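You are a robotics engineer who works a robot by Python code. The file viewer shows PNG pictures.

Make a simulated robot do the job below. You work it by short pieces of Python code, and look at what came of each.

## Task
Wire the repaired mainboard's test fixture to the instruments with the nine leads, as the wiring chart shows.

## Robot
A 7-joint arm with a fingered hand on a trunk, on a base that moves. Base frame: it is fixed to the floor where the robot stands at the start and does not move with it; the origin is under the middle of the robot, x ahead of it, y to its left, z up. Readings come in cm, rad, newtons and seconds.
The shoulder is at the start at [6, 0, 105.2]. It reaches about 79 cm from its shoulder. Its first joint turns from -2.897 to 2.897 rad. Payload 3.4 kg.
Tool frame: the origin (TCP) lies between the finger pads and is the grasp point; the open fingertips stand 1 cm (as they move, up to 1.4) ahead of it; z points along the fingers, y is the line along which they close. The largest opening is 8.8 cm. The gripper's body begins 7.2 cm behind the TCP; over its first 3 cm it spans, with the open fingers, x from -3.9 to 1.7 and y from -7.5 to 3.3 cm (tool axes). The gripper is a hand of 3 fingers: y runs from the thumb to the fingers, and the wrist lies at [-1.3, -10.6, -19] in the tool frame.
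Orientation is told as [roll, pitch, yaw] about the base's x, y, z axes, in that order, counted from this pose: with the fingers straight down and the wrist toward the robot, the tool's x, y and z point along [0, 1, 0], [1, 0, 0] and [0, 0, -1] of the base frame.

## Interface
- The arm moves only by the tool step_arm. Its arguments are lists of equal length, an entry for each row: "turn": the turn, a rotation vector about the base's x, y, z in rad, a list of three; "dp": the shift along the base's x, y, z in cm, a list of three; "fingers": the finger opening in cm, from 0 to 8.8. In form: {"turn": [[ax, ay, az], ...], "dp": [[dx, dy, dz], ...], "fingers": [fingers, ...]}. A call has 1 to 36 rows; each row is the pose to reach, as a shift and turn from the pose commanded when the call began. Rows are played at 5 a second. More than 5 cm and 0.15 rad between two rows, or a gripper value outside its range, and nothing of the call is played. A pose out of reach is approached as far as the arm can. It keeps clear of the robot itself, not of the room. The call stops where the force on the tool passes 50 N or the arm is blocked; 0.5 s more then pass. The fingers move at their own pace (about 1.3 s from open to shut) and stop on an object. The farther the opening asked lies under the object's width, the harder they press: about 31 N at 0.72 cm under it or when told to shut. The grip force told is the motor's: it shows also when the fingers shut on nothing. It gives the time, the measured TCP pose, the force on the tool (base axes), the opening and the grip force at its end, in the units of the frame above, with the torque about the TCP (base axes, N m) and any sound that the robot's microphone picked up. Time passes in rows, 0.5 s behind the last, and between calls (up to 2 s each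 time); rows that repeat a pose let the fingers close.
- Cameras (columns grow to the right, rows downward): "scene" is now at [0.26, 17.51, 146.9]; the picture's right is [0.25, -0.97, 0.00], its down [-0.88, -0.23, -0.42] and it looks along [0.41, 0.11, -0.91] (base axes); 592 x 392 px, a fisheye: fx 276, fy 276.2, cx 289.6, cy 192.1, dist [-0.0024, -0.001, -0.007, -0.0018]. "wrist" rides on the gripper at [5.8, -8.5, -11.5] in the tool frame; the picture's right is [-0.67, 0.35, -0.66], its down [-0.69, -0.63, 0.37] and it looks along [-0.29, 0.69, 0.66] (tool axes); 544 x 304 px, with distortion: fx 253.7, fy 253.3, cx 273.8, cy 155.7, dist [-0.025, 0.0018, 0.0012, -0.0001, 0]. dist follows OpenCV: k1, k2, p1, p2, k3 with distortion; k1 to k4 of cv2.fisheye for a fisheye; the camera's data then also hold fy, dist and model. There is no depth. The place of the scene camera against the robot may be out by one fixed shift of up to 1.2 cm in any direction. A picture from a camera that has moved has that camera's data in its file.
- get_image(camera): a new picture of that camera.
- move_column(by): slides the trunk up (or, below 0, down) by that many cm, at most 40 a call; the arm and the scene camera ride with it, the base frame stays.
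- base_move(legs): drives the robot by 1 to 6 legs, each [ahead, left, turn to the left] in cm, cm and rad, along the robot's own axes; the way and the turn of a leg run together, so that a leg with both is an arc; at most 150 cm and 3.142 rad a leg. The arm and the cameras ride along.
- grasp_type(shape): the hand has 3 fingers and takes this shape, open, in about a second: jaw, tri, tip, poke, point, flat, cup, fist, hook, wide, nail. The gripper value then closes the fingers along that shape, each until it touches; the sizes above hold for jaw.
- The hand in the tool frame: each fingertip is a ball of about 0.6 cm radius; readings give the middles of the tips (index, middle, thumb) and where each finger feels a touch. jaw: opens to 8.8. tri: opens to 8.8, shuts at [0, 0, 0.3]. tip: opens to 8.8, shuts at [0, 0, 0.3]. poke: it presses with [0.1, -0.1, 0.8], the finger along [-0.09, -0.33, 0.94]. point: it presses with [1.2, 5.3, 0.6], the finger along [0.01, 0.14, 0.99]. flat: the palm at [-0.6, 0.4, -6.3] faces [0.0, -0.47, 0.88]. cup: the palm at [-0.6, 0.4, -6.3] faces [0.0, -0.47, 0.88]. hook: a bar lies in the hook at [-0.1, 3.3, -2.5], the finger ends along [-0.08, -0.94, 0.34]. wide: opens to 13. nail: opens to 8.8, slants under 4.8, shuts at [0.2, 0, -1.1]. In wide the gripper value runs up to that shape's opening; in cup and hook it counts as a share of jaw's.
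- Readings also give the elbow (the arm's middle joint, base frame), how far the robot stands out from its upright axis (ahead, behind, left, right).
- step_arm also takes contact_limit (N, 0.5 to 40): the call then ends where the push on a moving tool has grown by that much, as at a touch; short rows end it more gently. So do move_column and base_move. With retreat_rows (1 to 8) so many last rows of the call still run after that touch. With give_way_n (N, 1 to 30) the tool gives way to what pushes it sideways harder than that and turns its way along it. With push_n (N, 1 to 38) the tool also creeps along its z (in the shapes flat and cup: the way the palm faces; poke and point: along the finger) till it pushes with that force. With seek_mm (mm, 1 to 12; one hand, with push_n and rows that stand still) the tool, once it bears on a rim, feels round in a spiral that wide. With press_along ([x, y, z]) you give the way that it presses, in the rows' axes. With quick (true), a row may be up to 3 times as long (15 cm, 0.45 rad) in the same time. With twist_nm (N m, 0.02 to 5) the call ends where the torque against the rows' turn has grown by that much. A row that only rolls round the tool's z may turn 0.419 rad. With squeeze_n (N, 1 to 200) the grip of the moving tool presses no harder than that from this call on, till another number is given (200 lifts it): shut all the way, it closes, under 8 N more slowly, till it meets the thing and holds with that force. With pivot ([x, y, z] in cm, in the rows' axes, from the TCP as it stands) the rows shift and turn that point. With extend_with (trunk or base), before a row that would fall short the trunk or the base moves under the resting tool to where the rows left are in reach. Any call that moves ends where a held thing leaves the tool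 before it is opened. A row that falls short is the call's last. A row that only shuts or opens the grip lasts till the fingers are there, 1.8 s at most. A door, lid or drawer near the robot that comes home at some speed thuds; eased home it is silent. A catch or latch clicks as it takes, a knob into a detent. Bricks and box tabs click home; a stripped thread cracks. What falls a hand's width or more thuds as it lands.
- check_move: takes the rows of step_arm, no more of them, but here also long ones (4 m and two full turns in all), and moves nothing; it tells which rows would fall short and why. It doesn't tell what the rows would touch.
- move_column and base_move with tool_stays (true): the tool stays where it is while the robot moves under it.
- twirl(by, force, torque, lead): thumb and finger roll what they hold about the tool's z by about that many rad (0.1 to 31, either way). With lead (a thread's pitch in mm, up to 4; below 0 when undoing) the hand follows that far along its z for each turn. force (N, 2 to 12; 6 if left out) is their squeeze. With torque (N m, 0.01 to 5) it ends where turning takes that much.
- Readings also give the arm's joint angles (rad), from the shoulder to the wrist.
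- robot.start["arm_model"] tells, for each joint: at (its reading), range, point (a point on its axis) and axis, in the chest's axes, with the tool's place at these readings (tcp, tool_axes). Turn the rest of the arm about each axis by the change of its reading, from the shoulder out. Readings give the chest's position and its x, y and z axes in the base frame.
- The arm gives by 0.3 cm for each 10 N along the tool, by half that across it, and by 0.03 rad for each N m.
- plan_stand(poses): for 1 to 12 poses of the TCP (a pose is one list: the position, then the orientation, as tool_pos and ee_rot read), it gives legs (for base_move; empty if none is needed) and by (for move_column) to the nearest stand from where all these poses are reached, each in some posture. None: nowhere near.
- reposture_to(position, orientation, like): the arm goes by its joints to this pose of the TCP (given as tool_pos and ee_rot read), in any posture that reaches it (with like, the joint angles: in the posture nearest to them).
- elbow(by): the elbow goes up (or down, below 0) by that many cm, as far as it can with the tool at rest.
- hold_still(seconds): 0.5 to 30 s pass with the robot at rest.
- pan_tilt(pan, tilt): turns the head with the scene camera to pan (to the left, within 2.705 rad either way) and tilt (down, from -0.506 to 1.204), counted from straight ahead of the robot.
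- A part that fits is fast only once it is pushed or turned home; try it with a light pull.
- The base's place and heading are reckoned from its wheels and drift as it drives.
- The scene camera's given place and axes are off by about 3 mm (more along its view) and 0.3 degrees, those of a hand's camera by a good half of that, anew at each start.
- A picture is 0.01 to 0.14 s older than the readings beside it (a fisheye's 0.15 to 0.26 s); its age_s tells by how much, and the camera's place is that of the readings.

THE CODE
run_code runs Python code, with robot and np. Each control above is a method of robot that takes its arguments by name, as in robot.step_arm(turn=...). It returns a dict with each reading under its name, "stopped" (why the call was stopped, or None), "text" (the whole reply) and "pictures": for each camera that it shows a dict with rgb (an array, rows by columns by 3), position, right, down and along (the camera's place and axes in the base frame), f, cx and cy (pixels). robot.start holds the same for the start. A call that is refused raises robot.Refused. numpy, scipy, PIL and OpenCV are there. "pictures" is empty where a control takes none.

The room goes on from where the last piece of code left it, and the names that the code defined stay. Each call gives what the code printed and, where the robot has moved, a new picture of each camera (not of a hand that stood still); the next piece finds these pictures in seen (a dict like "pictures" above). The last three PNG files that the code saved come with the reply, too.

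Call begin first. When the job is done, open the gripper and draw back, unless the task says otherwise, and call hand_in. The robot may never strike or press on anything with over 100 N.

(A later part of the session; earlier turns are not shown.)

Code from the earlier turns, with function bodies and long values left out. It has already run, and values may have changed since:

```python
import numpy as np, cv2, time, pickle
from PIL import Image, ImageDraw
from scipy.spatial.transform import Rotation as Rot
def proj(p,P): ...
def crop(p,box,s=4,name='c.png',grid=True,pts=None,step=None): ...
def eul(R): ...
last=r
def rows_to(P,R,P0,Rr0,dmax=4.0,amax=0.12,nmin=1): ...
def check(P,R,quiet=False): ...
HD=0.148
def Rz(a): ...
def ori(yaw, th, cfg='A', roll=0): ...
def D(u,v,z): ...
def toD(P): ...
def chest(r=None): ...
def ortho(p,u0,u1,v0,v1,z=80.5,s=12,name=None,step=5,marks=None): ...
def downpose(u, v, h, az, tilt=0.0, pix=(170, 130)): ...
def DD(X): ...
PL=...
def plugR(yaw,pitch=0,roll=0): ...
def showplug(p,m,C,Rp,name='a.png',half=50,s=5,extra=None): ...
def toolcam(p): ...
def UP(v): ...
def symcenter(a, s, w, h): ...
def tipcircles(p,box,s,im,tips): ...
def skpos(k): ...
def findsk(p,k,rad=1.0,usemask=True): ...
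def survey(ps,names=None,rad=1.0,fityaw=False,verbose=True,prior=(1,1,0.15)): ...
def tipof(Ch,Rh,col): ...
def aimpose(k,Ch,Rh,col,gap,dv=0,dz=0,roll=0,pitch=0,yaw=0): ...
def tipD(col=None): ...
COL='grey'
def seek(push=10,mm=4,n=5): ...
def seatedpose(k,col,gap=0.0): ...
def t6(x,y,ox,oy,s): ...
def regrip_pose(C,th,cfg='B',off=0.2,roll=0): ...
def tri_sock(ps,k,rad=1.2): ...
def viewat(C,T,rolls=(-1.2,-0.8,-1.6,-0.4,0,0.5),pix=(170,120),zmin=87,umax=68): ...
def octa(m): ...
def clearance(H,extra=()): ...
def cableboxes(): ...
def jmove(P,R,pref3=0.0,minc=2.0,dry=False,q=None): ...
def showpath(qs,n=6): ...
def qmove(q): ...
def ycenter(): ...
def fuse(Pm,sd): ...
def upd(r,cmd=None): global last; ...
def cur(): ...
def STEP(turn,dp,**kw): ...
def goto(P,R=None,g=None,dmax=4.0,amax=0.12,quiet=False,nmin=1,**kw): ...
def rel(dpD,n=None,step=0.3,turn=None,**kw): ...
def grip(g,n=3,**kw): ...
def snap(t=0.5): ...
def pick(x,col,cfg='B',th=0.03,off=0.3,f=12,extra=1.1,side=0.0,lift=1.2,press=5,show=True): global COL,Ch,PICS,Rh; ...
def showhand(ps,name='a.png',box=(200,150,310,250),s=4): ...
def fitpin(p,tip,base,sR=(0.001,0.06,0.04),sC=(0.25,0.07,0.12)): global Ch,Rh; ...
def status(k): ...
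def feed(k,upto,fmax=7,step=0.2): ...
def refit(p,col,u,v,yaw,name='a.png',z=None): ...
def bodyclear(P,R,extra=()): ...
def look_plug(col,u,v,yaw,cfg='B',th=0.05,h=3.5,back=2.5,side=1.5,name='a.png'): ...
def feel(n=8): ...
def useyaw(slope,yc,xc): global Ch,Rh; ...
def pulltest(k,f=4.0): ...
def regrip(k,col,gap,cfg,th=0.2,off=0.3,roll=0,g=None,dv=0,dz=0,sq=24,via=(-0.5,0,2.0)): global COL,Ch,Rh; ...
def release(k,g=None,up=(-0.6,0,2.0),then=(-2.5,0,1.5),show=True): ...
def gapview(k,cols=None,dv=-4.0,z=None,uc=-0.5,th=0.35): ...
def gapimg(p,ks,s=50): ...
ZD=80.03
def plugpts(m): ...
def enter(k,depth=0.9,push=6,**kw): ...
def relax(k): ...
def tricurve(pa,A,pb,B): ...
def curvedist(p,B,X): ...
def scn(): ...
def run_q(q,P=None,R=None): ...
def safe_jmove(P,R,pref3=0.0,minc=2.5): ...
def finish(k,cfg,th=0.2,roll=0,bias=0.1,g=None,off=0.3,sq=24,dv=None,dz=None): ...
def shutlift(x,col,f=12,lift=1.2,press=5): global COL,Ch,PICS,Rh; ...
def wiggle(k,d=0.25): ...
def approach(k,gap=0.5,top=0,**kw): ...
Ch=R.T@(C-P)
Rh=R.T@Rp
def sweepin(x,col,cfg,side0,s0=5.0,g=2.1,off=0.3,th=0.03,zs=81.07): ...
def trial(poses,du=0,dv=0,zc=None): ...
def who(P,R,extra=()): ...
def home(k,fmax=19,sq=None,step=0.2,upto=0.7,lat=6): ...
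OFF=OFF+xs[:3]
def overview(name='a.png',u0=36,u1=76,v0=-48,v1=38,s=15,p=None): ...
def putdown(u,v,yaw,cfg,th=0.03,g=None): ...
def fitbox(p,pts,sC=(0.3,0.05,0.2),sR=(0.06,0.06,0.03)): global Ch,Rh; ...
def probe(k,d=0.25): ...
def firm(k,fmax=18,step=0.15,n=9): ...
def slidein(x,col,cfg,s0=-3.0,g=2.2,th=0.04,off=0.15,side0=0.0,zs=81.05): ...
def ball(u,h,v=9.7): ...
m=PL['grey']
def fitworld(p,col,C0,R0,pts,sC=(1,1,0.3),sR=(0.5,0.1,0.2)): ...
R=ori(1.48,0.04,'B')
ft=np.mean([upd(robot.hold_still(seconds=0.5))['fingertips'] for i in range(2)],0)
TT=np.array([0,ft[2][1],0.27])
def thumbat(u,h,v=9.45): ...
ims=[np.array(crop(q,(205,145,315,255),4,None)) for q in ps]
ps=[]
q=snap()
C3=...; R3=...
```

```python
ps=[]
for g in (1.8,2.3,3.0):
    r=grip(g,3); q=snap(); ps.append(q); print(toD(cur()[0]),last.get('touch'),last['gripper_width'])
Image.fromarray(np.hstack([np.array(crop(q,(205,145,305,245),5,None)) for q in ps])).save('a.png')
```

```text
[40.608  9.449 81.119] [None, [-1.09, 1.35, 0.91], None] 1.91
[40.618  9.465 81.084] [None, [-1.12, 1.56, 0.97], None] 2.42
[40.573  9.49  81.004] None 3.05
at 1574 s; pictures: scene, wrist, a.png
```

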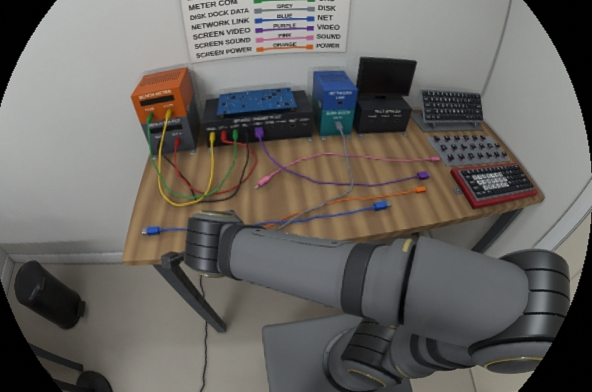

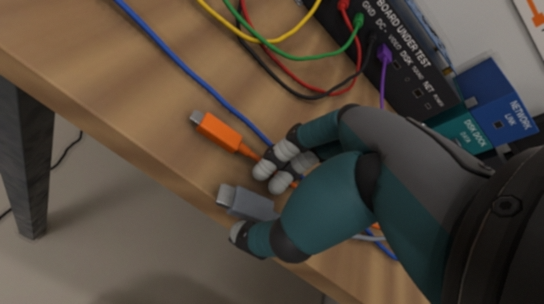

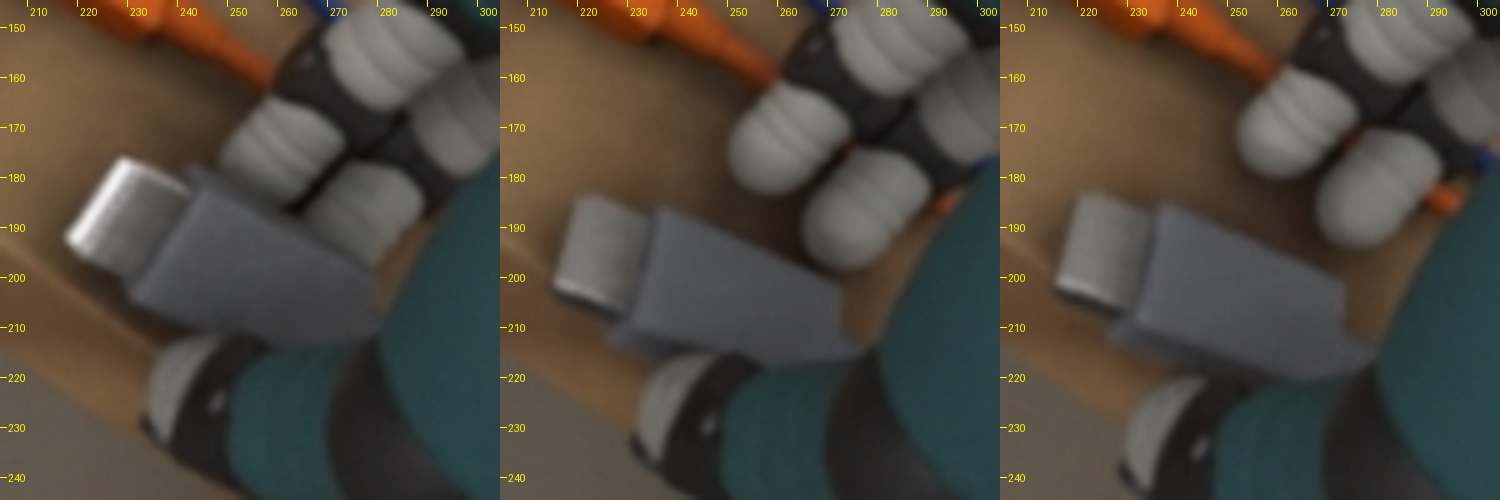

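```python
C3,R3=fitworld(q,'grey',D(40.4,9.7,ZD+0.4),plugR(1.85),dict(tru=(221.5,182.5),tlu=(215.5,201.5),fru=(236.5,185),flu=(230.5,210),fld=(225.5,211),bru=(273.5,201.5)),sC=(0.5,0.5,0.03),sR=(0.05,0.03,0.3))
print(toD(C3),Rot.from_matrix(Rz(-HD)@R3).as_euler('xyz'),toD(cur()[0]))
showplug(q,m,C3,R3,'a.png',half=40,s=8)
```

```text
shift [-0.224  0.059 -0.014] turn deg [-2.169  1.279 -4.29 ] res [-0.7 -1.1 -0.6 -0.6  1.7 -0.6  1.   0.2 -0.9  2.3 -0.1 -0.5]
[40.187  9.791 80.416] [-0.039  0.021  1.775] [40.573  9.49  81.004]
at 1574 s; pictures: a.png
```

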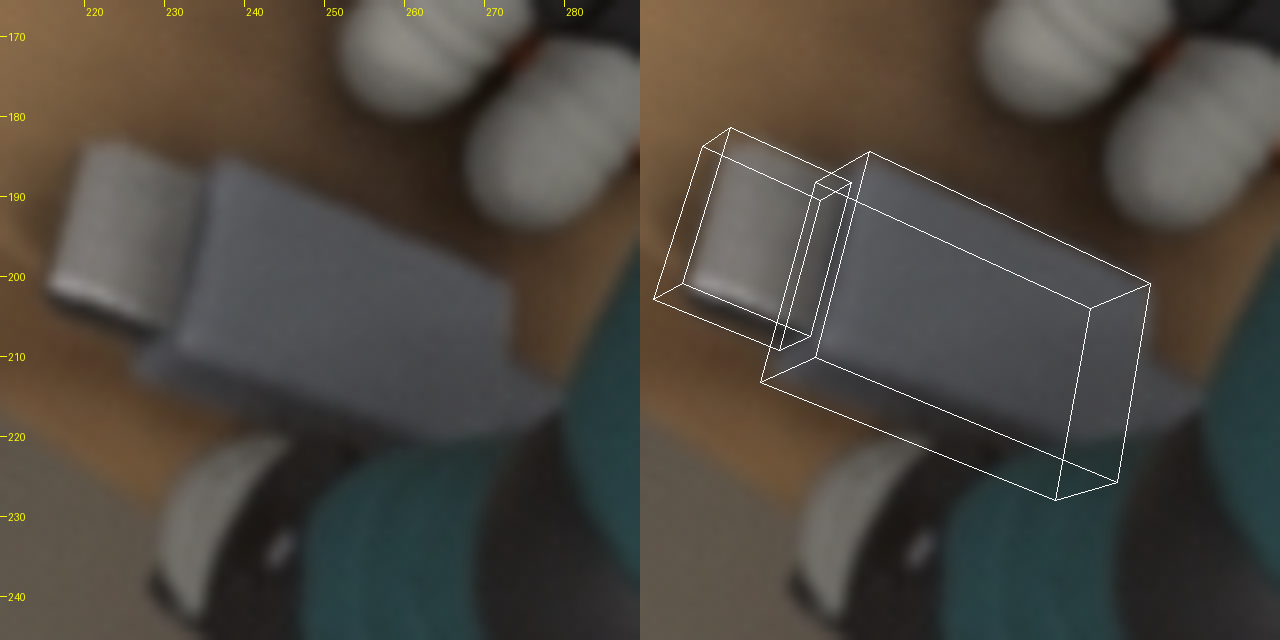

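```python
x=[40.25,9.8,1.79]; a=np.array([np.cos(x[2]),np.sin(x[2])]); b=np.array([-a[1],a[0]])
R=ori(x[2],0.04,'B'); c=np.array(x[:2])-a*0.3-b*0.2
goto(D(*c,81.1),R,dmax=0.3,amax=0.08,contact_limit=4); grip(2.3,3)
pc=shutlift(x,'grey',f=15,press=4)
```

```text
at [40.5   9.55 81.1 ] q [-0.92, -0.419, -0.007, 2.368, -0.571, 0.733, 1.047] F [0.4 0.2 0.7] w 3.05
pressed z 80.99 [0.6, 0.17, 2.36] [None, [-1.12, 1.62, 0.87], None]
shut w 1.26 15.2 [0.86, 0.56, 3.85] [[0.58, 1.01, 0.54], [-0.8, 0.89, 0.2], [-0.05, -0.66, 0.19]] [[0.65, 1.18, 0.28], [-0.84, 1.33, 0.18], [0.03, -1.16, 0.23]]
by desk fit [ 0.246 -0.139  0.575]
lifted w 1.25 15.0 [[0.8, 0.92, 0.33], [-0.78, 0.92, 0.17], [0.0, -0.64, 0.31]] [[0.65, 1.18, 0.28], [-0.84, 1.33, 0.18], [0.03, -1.16, 0.23]] None
at 1583 s; pictures: scene, wrist, a.png
```

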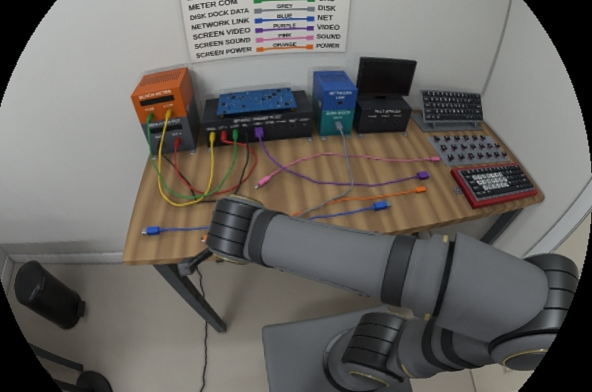

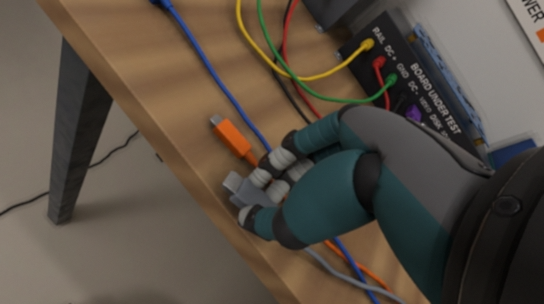

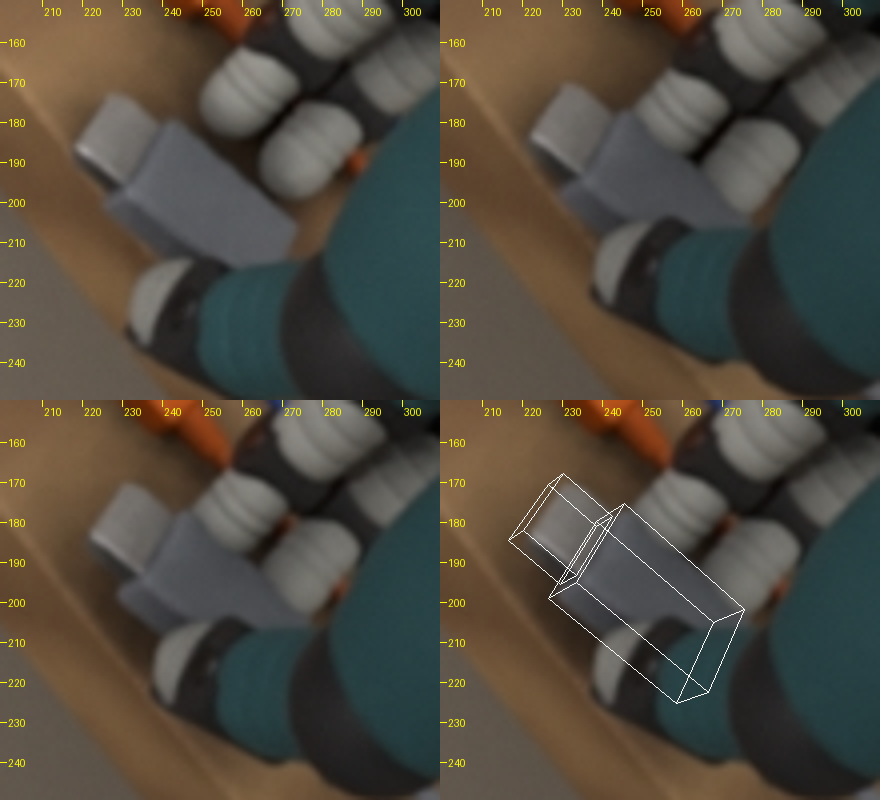

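```python
goto(D(44,7,88),ori(1.6,0.04,'B'),dmax=1.5,amax=0.1,contact_limit=4)
goto(D(52,3,94),ori(0.9,0.04,'B'),dmax=2,amax=0.1)
r=upd(robot.move_column(by=20,tool_stays=True)); print(toD(chest()[0]),r['stopped'],r['joint angles'],r['touch'])
P,R=aimpose('DISK',Ch,Rh,COL,6,dz=3); print(check(P,R,True)['text'][:40]); goto(P,R,dmax=1.5,amax=0.1,contact_limit=4)
sl=feel(6); p=snap(); showhand([p],'a.png',box=(205,155,295,235),s=8)
crop(p,(100,60,300,240),4,'b.png',pts=[proj(p,DD(skpos(k)))[0] for k in ('VIDEO','DISK','SOUND','NET')])
```

```text
at [44.06  7.01 87.98] q [-0.853, -0.4, -0.042, 2.136, -0.531, 0.96, 1.0] F [ 0.1 -0.9 -0.5] w 1.25
at [52.1   2.85 93.99] q [-0.677, -0.061, -0.005, 1.632, -0.628, 1.398, 1.414] F [ 0.5  0.  -0.7] w 1.25
[ 10.73  -12.661 103.11 ] None [-0.728, 0.098, -0.056, 2.117, -0.82, 0.906, 1.873] [[0.53, 0.97, 0.28], [-0.81, 0.85, 0.29], [0.04, -0.63, 0.22]]
every row is in reach
fingertips at the 
at [63.48 -1.34 87.89] q [-0.564, 0.805, -0.168, 1.269, -0.48, 1.367, 2.194] F [-0.3 -0.4 -0.3] w 1.25
feel [[0.71, 0.88, 0.31], [-0.82, 0.91, 0.23], [-0.0, -0.72, 0.23]] dy/dx -0.014 yc 0.09 gap 1.61
at 1601 s; pictures: scene, wrist, a.png, b.png
```

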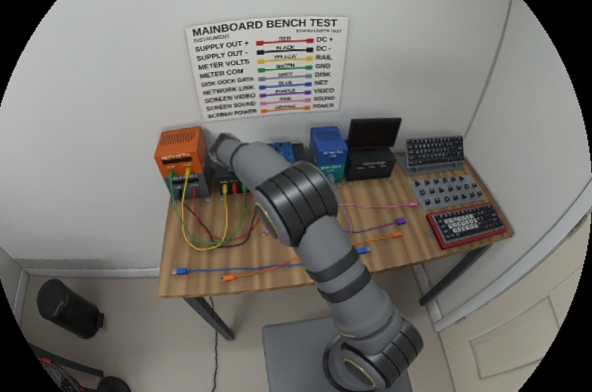

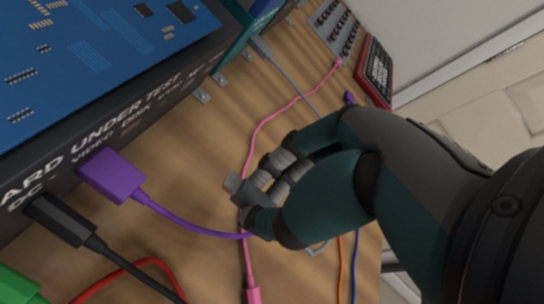

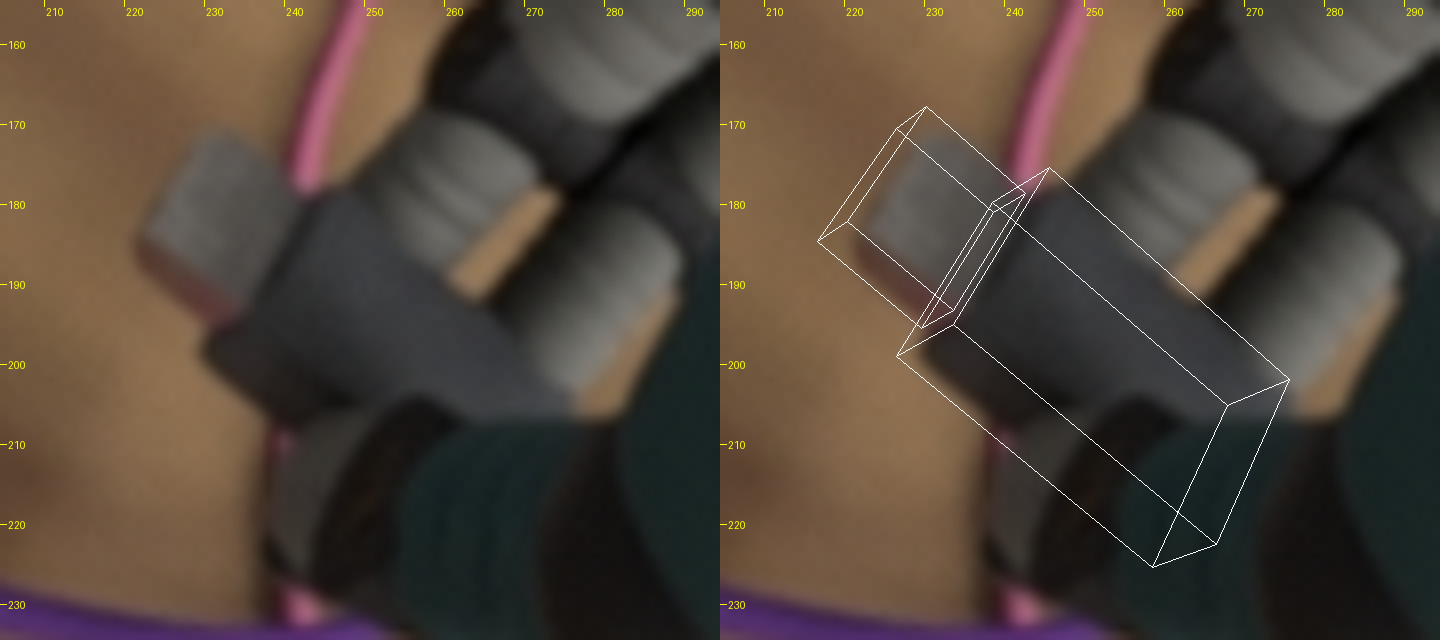

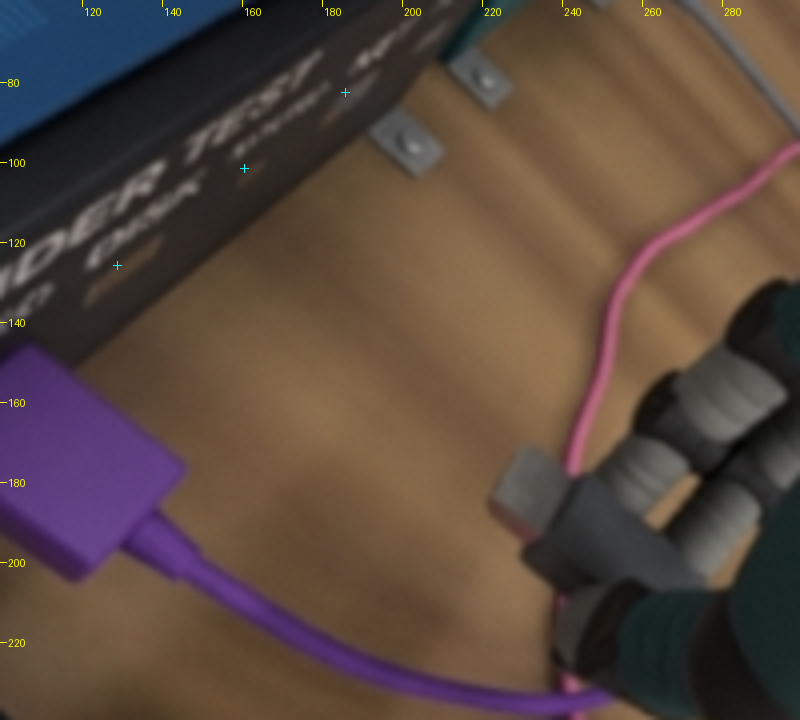

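```python
OFF[0]-=0.12
useyaw(sl[0]*0.5,sl[1],sl[2])
fitbox(p,dict(fru=(247.3,176.8),bru=(276.5,203.8),fld=(228.8,198.7),flu=(235,195.5),tru=(232,169.8),tlu=(222.3,184)))
print(Rot.from_matrix(np.diag([1,-1,-1])@Rh).as_euler('xyz'))
P,R=aimpose('DISK',Ch,Rh,COL,-1.1,dv=-0.12); print(check(P,R,True)['text'][:60], who(P,R))
p=approach('DISK',gap=0.7,top=2.2,dv=-0.12); crop(p,(170,130,320,290),5,'b.png')
```

```text
tip in tool [2.544 0.071 0.669]
shift [-0.135  0.024  0.04 ] turn deg [ 0.244 -0.165 -1.127] res [-0.  -0.   0.3 -0.3 -0.8  1.3  0.3  0.6  0.1 -0.7  0.  -0.8]
Ch [0.111 0.112 0.615] tip [2.409 0.141 0.703]
[ 0.006  0.038 -0.013]
every row is in reach
fingertips at the last pose, as now be [(0.3, 2, [1.7, -7.5, -7.2], [72.0, 6.0, 92.3], 0.5), (0.4, 2, [1.7, 3.3, -7.2], [72.0, -4.8, 92.4], 0.5), (3.2, 2, [5.8, -8.5, -11.5], [75.9, 7.1, 96.7], 2.0)]
  in,left,up [-0.65 -0.09 -0.11] F [-0.1  0.4  0.1] T [-0.    0.04 -0.02] w 1.25 touch [[0.68, 0.91, 0.33], [-0.83, 0.88, 0.2], [-0.03, -0.65, 0.21]]
at 1609 s; pictures: scene, wrist, b.png
```

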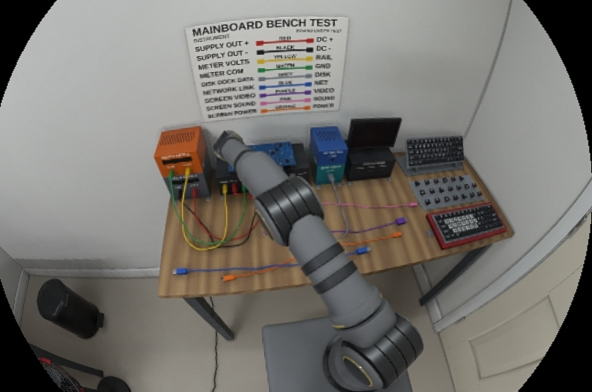

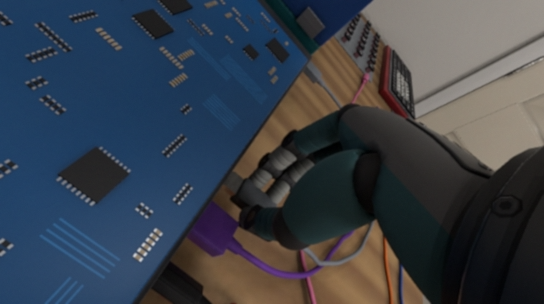

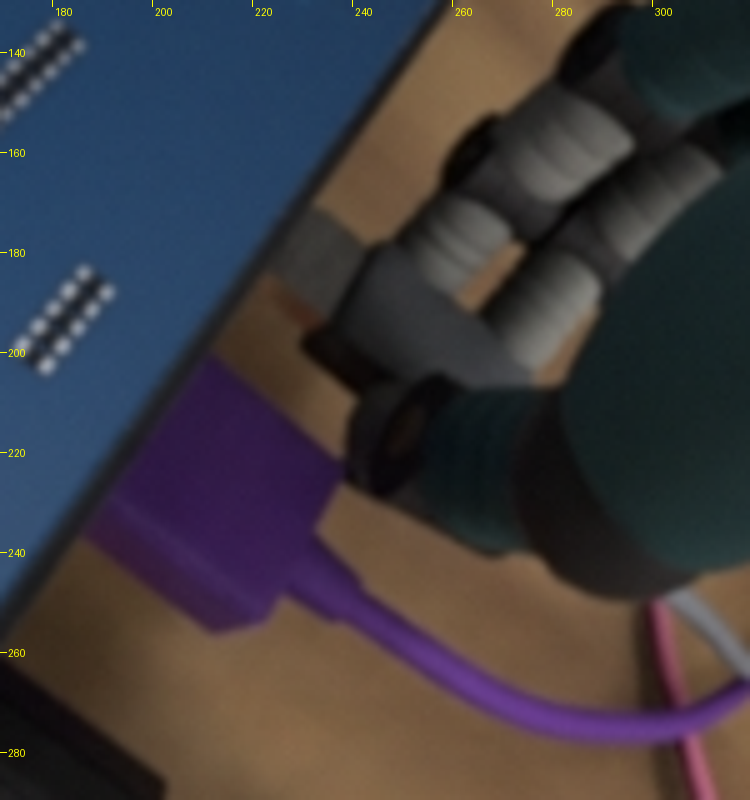

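```python
rel([0,-0.03,0.06],n=1)
t,F=feed('DISK',0.5,fmax=6,step=0.15); p=snap(); crop(p,(170,130,320,290),5,'b.png')
```

```text
in,left,up [-0.52 -0.08 -0.03] F [ 0.4 -0.2 -0.9] T [ 0.03 -0.01 -0.03] w 1.25 touch [[0.73, 0.83, 0.4], [-0.78, 0.83, 0.2], [0.02, -0.69, 0.17]]  
  in,left,up [-0.39 -0.09 -0.02] F [-0.7 -0.4  0.2] T [-0.03  0.02 -0.02] w 1.25 touch [[0.66, 0.94, 0.29], [-0.81, 0.73, 0.24], [0.14, -0.73, 0.19]]  
  in,left,up [-0.23 -0.07  0.01] F [-0.5 -0.2 -0.1] T [ 0.01 -0.03  0.02] w 1.25 touch [[0.73, 0.83, 0.3], [-0.75, 0.75, 0.22], [-0.01, -0.81, 0.2]]  
  in,left,up [-0.1  -0.05 -0.01] F [ 0.5 -0.1 -0.6] T [-0.02 -0.03  0.03] w 1.25 touch [[0.66, 0.92, 0.23], [-0.76, 0.69, 0.22], [0.02, -0.8, 0.22]]  
  in,left,up [ 0.05 -0.06 -0.03] F [ 0.2 -1.   1.1] T [-0.   -0.02  0.04] w 1.25 touch [[0.74, 0.93, 0.27], [-0.81, 0.91, 0.25], [0.01, -0.77, 0.19]]  
  in,left,up [ 0.17 -0.09 -0.02] F [-1.9 -0.2 -0.6] T [-0.   -0.02  0.  ] w 1.25 touch [[0.78, 0.78, 0.32], [-0.9, 0.84, 0.17], [0.02, -0.78, 0.13]]  
  in,left,up [ 0.17 -0.05 -0.04] F [-3.2 -0.6 -1. ] T [-0.01  0.01 -0.04] w 1.25 touch [[0.64, 0.91, 0.26], [-0.79, 0.83, 0.18], [0.04, -0.75, 0.15]]  
  in,left,up [ 0.46 -0.13 -0.04] F [-5.2 -0.5 -0.4] T [0.02 0.08 0.01] w 1.25 touch [[0.7, 0.79, 0.36], [-0.75, 0.91, 0.16], [-0.1, -0.85, 0.24]]  
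  in,left,up [ 0.54 -0.17 -0.01] F [-5.3  0.5 -1.1] T [ 0.02  0.06 -0.04] w 1.25 touch [[0.66, 0.83, 0.42], [-0.79, 0.88, 0.25], [-0.14, -0.77, 0.18]]
at 1617 s; pictures: scene, wrist, b.png
```

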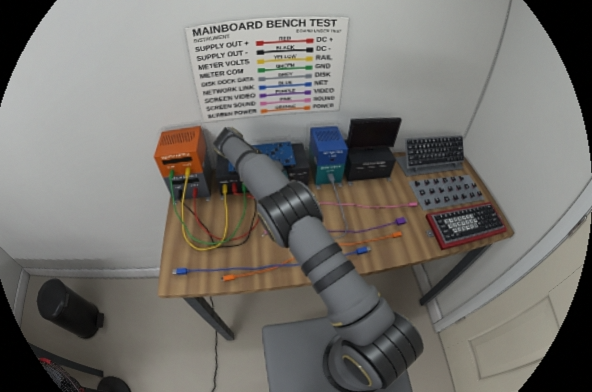

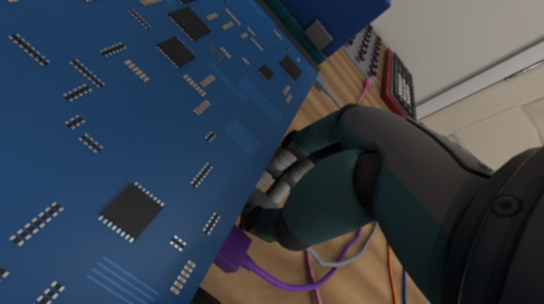

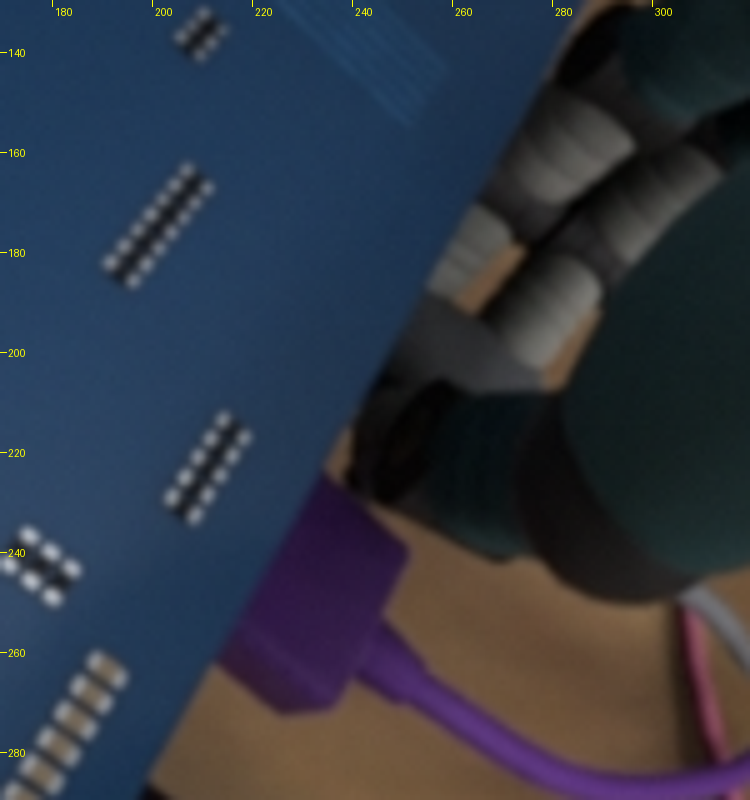

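```python
ok=home('DISK',fmax=13,step=0.15,upto=0.4)
```

```text
in,left,up [ 0.56 -0.24  0.05] F [-7.5 -1.8 -0.9] T [-0.    0.06  0.  ] w 1.26 touch [[0.68, 0.84, 0.32], [-0.78, 0.95, 0.21], [-0.16, -0.75, 0.13]]  
  in,left,up [ 0.57 -0.27  0.06] F [-7.  -1.2 -0.8] T [-0.    0.04 -0.02] w 1.28 touch [[0.65, 0.81, 0.26], [-0.8, 0.88, 0.23], [-0.14, -0.69, 0.15]]  
  in,left,up [ 0.76 -0.18 -0.09] F [-10.9  -1.    0.5] T [-0.03  0.03 -0.02] w 1.27 touch [[0.7, 0.88, 0.45], [-0.79, 0.94, 0.2], [-0.1, -0.7, 0.15]]  
  in,left,up [ 0.84 -0.13 -0.14] F [-12.2  -2.2   1.3] T [-0.03  0.07 -0.07] w 1.27 touch [[0.7, 0.78, 0.29], [-0.79, 0.9, 0.22], [-0.07, -0.66, 0.16]]  
  in,left,up [ 0.96 -0.14 -0.18] F [-11.6  -2.4   1. ] T [ 0.02 -0.02 -0.02] w 1.27 touch [[0.74, 0.79, 0.31], [-0.76, 0.9, 0.2], [-0.09, -0.69, 0.22]]  
  in,left,up [ 1.13 -0.2  -0.1 ] F [-15.3  -1.6   0.2] T [-0.02 -0.12 -0.17] w 1.28 touch [[0.58, 0.83, 0.24], [-0.78, 0.93, 0.18], [-0.05, -0.64, 0.22]] snap 
SNAP grip 15.4
at 1622 s; pictures: scene, wrist
```

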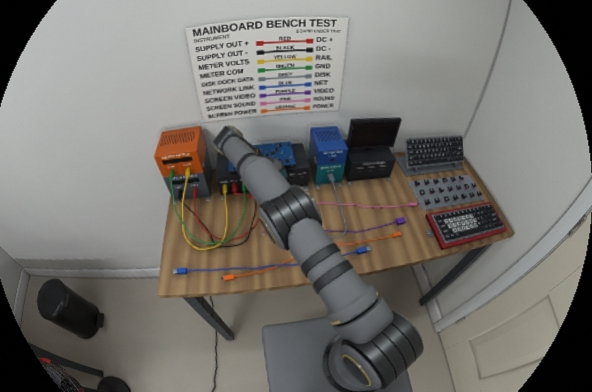

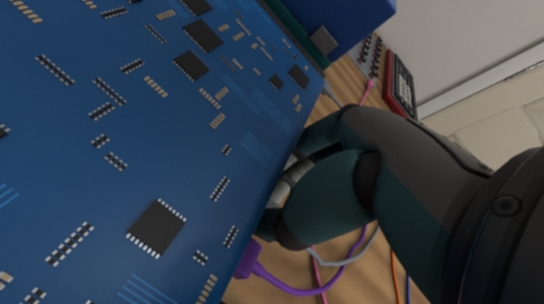

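```python
pulltest('DISK'); grip(1.7,4); status('DISK')
p=release('DISK',g=1.75,up=(-1.0,-0.05,1.6),then=(-0.3,0,1.5),show=False)
P,R=gapview('DISK',dv=1.8,uc=-0.7); goto(P,R,quiet=True,dmax=1.5,contact_limit=4); p=snap()
P,R=gapview('DISK',dv=-3,uc=-0.7); goto(P,R,quiet=True,dmax=1.5,contact_limit=4); p2=snap()
Image.fromarray(np.vstack([gapimg(q,['VIDEO','DISK'],s=70) for q in (p,p2)])).save('a.png')
```

```text
in,left,up [ 0.91 -0.11 -0.11] F [5.  0.3 1. ] T [ 0.05 -0.01  0.03] w 1.23 touch [[0.74, 0.79, 0.32], [-0.87, 0.84, 0.21], [0.07, -0.92, 0.2]]  
  in,left,up [ 0.86 -0.09 -0.11] F [ 1.9 -2.1  0.4] T [ 0.04  0.05 -0.02] w 1.78 touch [None, [-0.71, 0.86, 0.2], [0.2, -1.77, 0.11]]  
  in,left,up [ 0.86 -0.1  -0.08] F [ 1.  -2.6  1. ] T [ 0.02 -0.01 -0.03] w 1.61 touch [None, None, [0.15, -1.66, -0.09]]
at 1637 s; pictures: scene, wrist, a.png
```

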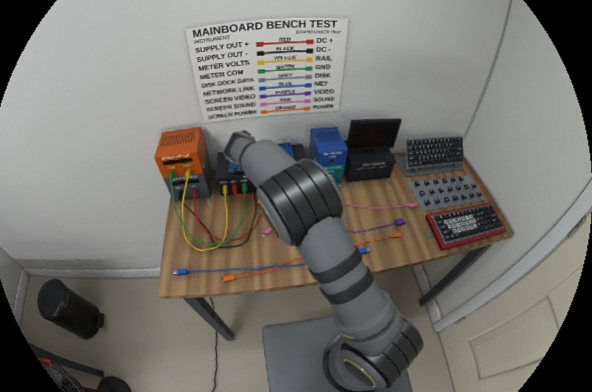

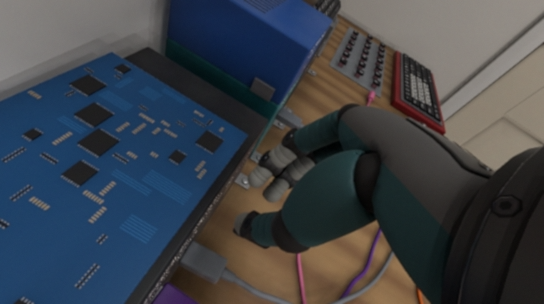

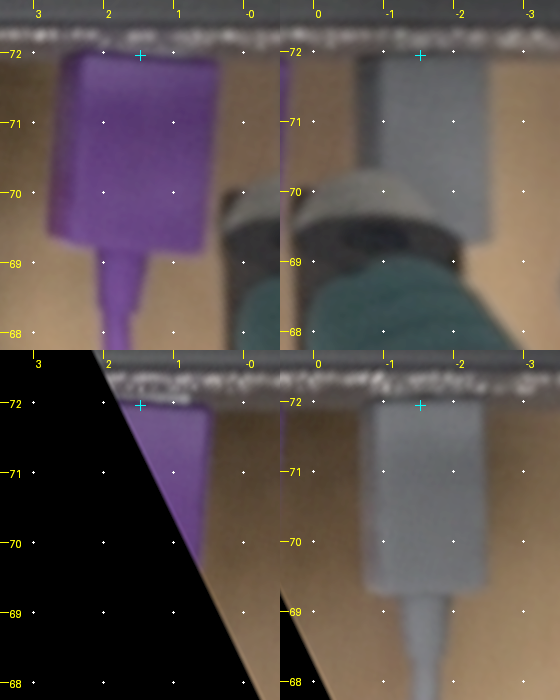

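```python
def rearpush(k,col,cfg='B',th=0.3,dv=-0.1,dz=0.0,g=0.75,fmax=16,roll=0,back=1.7):
    global Ch,Rh,COL
    COL=col; C,Rp=seatedpose(k,col,0); C=C+Rz(HD)@np.array([0,dv,dz])
    P,R=regrip_pose(C,th,cfg,PL[col]['L']/2+back,roll); print('clear',round(bodyclear(P+Rz(HD)@np.array([1,0,0]),R),1))
    goto(P+np.array([0,0,3.0]),R,g=1.3,dmax=1.5,quiet=True,contact_limit=4); goto(P,R,dmax=0.5,quiet=True,contact_limit=3); snap(); goto(P,R,quiet=True)
    grip(g,3); pa=snap(); P,R=cur(); Ch=R.T@(C-P); Rh=R.T@Rp; heard=False
    for i in range(16):
        r=rel([0.15,0,0],n=2); t,F=status(k); heard|='snap' in str(r.get('heard',''))
        if -F[0]>fmax or np.hypot(F[1],F[2])>6 or t[0]>PL[col]['TL']+1.7: break
    pb=snap(); relax(k); print('snap heard' if heard else 'no new snap'); return pa,pb
pa,pb=rearpush('VIDEO','purple',dv=0.05)
Image.fromarray(np.hstack([np.array(crop(q,(180,130,310,260),5,None)) for q in (pa,pb)])).save('a.png')
```

```text
clear 3.2
  in,left,up [ 1.19 -0.01 -0.04] F [-2.2  0.5 -0.4] T [-0.   -0.02  0.  ] w 0.22 touch None  
  in,left,up [ 1.33 -0.06 -0.03] F [-0.9 -0.2 -0.1] T [0.02 0.03 0.01] w 0.23 touch [[0.92, 0.36, 0.47], None, None]  
  in,left,up [ 1.39 -0.12  0.02] F [-4.6 -0.7  0.7] T [ 0.02  0.04 -0.02] w 0.23 touch [[1.02, 0.68, 0.74], None, [0.18, -0.33, 0.38]]  
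  in,left,up [ 1.43 -0.14  0.04] F [-6.6 -0.1 -0.4] T [-0.02  0.05 -0.04] w 0.23 touch [[0.94, 0.8, 0.97], None, [0.24, -0.34, 0.47]]  
  in,left,up [ 1.45 -0.16  0.07] F [-7.7 -0.3  0.3] T [-0.02  0.06  0.  ] w 0.23 touch [[1.07, 0.79, 0.91], None, [0.27, -0.27, 0.41]]  
  in,left,up [ 1.42 -0.09 -0.01] F [-12.3  -1.3   0.8] T [-0.    0.05 -0.13] w 0.24 touch [[0.9, 0.77, 0.87], None, [0.13, -0.29, 0.3]]  
  in,left,up [ 1.54 -0.08 -0.01] F [-16.2  -2.1   0.3] T [ 0.03  0.08 -0.13] w 0.24 touch [[0.86, 0.86, 0.91], None, [0.09, -0.38, 0.39]]  
  in,left,up [ 1.33 -0.03 -0.04] F [-0.9  0.3  0.3] T [ 0.02 -0.   -0.02] w 0.22 touch [[0.95, 0.69, 0.85], None, [0.21, -0.23, 0.36]]  
no new snap
at 1653 s; pictures: scene, wrist, a.png
```

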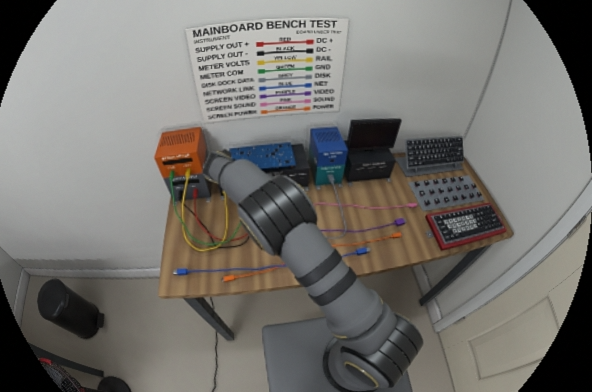

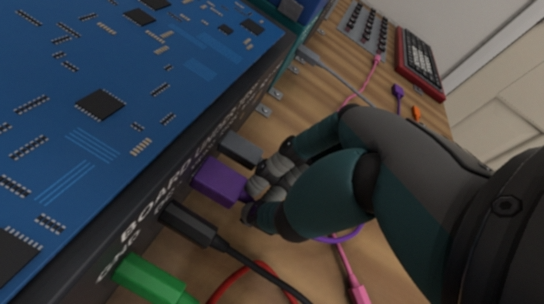

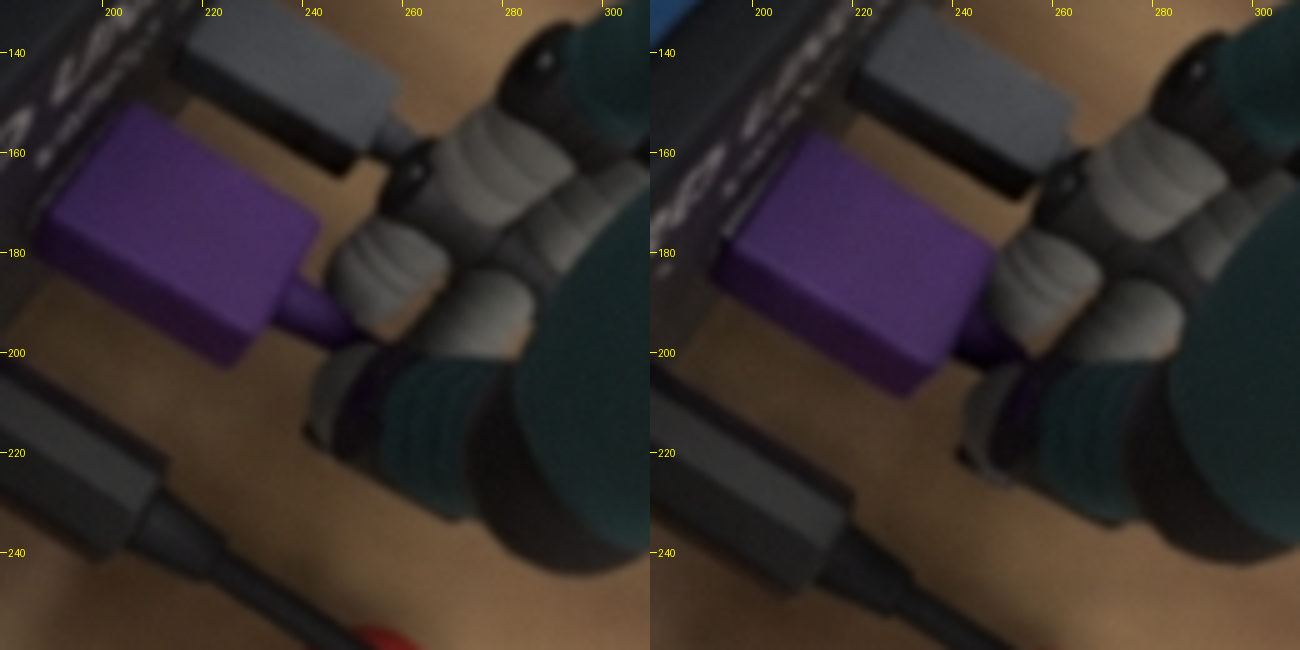

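```python
rel([-0.3,0,0],n=1); grip(1.3,3); rel([-0.5,0,2.5],step=0.5,contact_limit=4)
P,R=gapview('DISK',dv=1.8,uc=-0.7); goto(P,R,quiet=True,dmax=1.5,contact_limit=4); p=snap()
a=gapimg(p,['DC-','VIDEO','DISK'],s=70); Image.fromarray(a).save('a.png')
rel([-7,-3,3],step=2,contact_limit=5)
for th in (0.3,0.45,0.6):
    P,R=regrip_pose(seatedpose('DATA','grey')[0],th,'B',2.3,0); print(th,who(P,R)[0],trial([(P,R)]))
```

```text
0.3 (2.9, 3, [5.8, -8.5, -11.5], [70.3, -11.2, 97.5], 2.0) [(0.57, 0.88)]
0.45 (3.8, 3, [5.8, -8.5, -11.5], [68.4, -11.1, 97.6], 2.0) [(0.62, 0.52)]
0.6 (5.1, 3, [5.8, -8.5, -11.5], [66.4, -11.1, 97.5], 2.0) [(0.71, 0.28)]
at 1663 s; pictures: scene, wrist, a.png
```

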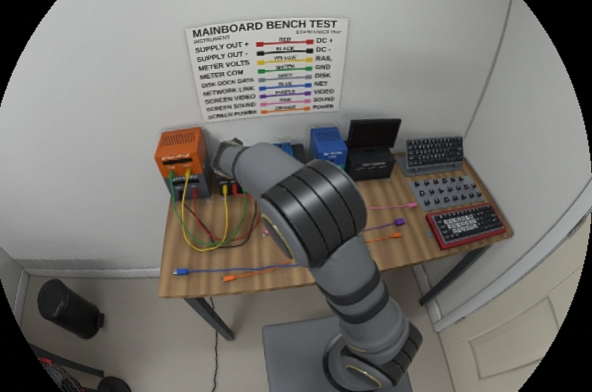

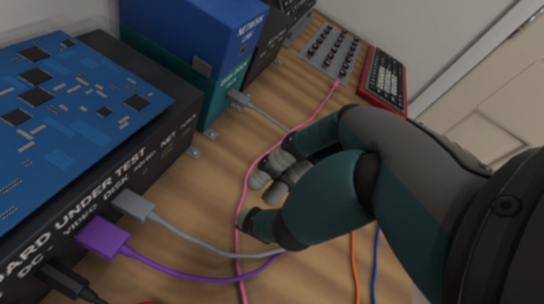

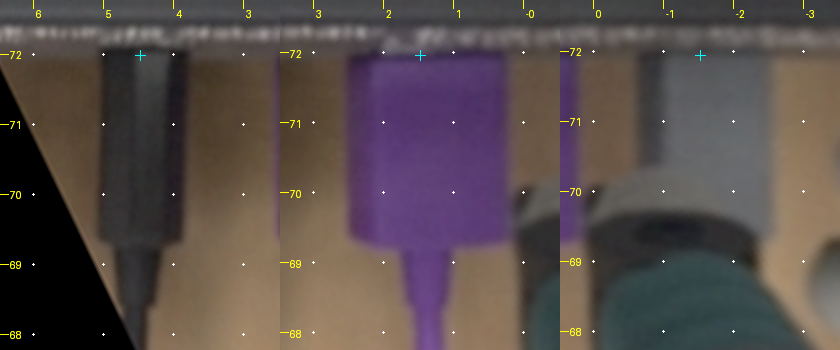

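```python
C,Rp=seatedpose('DATA','grey',0.05); P,R=regrip_pose(C,0.35,'B',0.35,0); print(who(P,R))
goto(P+Rz(HD)@np.array([-3,0,4]),R,g=2.5,dmax=2,quiet=True,contact_limit=5); p=snap(); showplug(p,PL['grey'],C,Rp,'b.png',half=45,s=5)
regrip('DATA','grey',0.05,'B',th=0.35,off=0.35,g=2.5,dv=-0.08,dz=0.03,sq=20); print(last['gripper_force'])
ok=home('DATA',fmax=17,step=0.15); pulltest('DATA',4)
```

```text
[(2.0, 3, [1.7, 3.3, -7.2], [69.1, -22.9, 92.1], 0.5), (2.2, 2, [1.7, -7.5, -7.2], [69.2, -12.1, 92.1], 0.5), (2.8, 3, [5.8, -8.5, -11.5], [71.6, -11.2, 97.5], 2.0)]
Ch [ 0.283 -0.1    0.432]
  in,left,up [ 0.95 -0.1   0.03] F [0.1 0.1 0.4] T [ 0.01 -0.03  0.03] w 0.87 touch [[0.66, 0.68, 0.3], [-0.64, 0.66, 0.35], [0.01, -0.92, 0.17]]  
19.6
  in,left,up [ 1.09 -0.1   0.04] F [-1.5 -1.1  0.2] T [ 0.01  0.01 -0.04] w 0.87 touch [[0.58, 0.7, 0.43], [-0.71, 0.69, 0.3], [-0.01, -0.91, 0.19]]  
  in,left,up [ 1.13 -0.1   0.04] F [-5.3 -1.2  0.4] T [ 0.02 -0.01 -0.01] w 0.88 touch [[0.53, 0.73, 0.47], [-0.69, 0.63, 0.3], [-0.02, -0.86, 0.22]]  
  in,left,up [ 1.05 -0.18  0.05] F [-6.5  0.6  0.8] T [ 0.01  0.01 -0.05] w 0.87 touch [[0.58, 0.53, 0.4], [-0.65, 0.65, 0.28], [-0.09, -0.79, 0.23]]  
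  in,left,up [ 1.15 -0.28  0.01] F [-11.6   0.6   0.4] T [ 0.03  0.05 -0.01] w 0.87 touch [[0.6, 0.62, 0.45], [-0.76, 0.76, 0.31], [-0.14, -0.87, 0.26]]  
  in,left,up [ 1.24 -0.2   0.02] F [-11.8   0.6   0.6] T [ 0.03  0.02 -0.03] w 0.88 touch [[0.65, 0.63, 0.33], [-0.78, 0.67, 0.3], [-0.16, -0.82, 0.22]]  
  in,left,up [ 1.29 -0.19  0.04] F [-16.    0.2  -0.2] T [0.02 0.05 0.01] w 0.98 touch [[0.68, 0.64, 0.3], [-0.87, 0.79, 0.31], [-0.23, -0.92, 0.15]]  
  in,left,up [ 1.32 -0.19  0.04] F [-16.2   0.8   0.4] T [ 0.05  0.05 -0.05] w 0.98 touch [[0.7, 0.56, 0.27], [-0.87, 0.67, 0.25], [-0.18, -0.88, 0.21]]  
  in,left,up [ 1.46 -0.16 -0.04] F [-17.3  -0.1   2. ] T [ 0.02  0.03 -0.09] w 0.96 touch [[0.69, 0.58, 0.29], [-0.74, 0.71, 0.32], [-0.4, -0.9, 0.21]]  
no snap grip 19.8
  in,left,up [ 1.   -0.07 -0.  ] F [ 5.6 -0.7  1.4] T [-0.02 -0.04 -0.07] w 0.95 touch [[0.84, 0.69, 0.3], [-0.67, 0.68, 0.26], [-0.24, -0.83, 0.21]]
at 1688 s; pictures: scene, wrist, b.png
```

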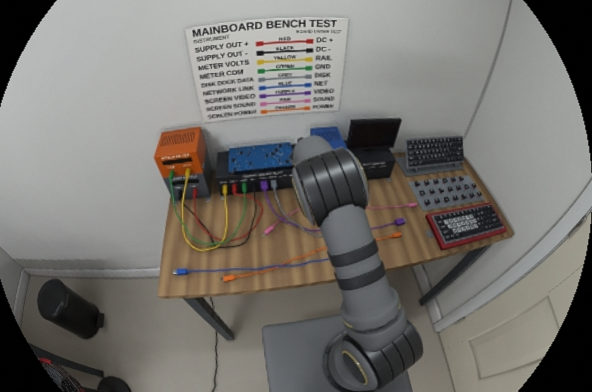

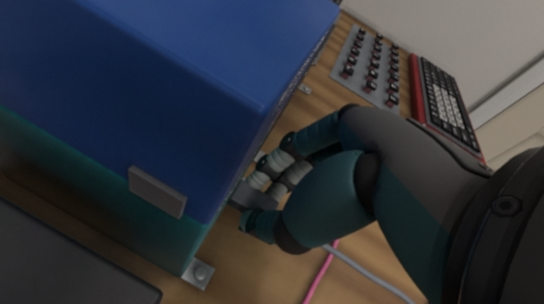

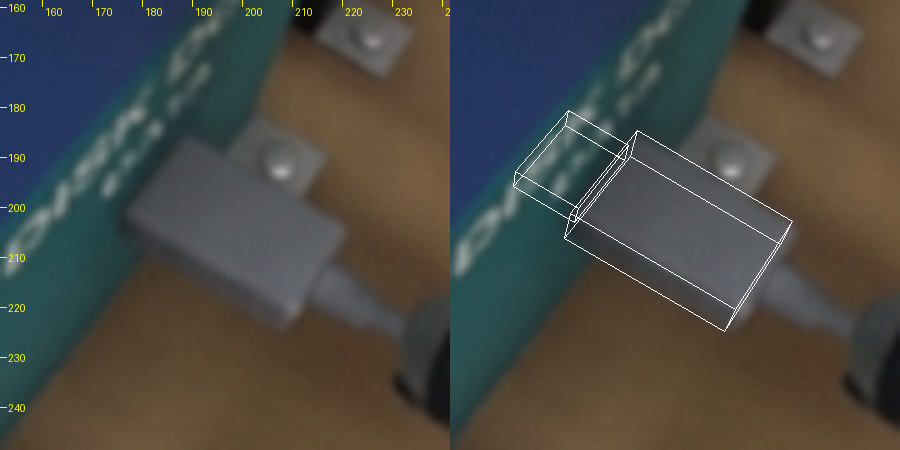

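```python
p=release('DATA',g=2.4,up=(-0.8,0,1.8),then=(-3,0,1.5),show=False)
rel([-4,0,4],step=2,contact_limit=5)
r=upd(robot.move_column(by=-7,tool_stays=True)); print(toD(chest()[0]))
P,R=downpose(52,-30,113,-0.8); safe_jmove(P,R); p2=snap()
ortho(p2,38,74,-52,4,z=80.5,s=20,name='a.png'); overview('b.png')
```

```text
in,left,up [ 1.05 -0.08 -0.03] F [ 0.2 -0.5  0.5] T [-0.02 -0.02 -0.03] w 2.51 touch None  
[ 10.764 -12.635  96.4  ]
  at [ 50.5 -27.5  97.8] [0.323, -0.023, -0.344, 1.864, 0.319, 1.18, 0.803]
at 1702 s; pictures: scene, wrist, a.png, b.png
```

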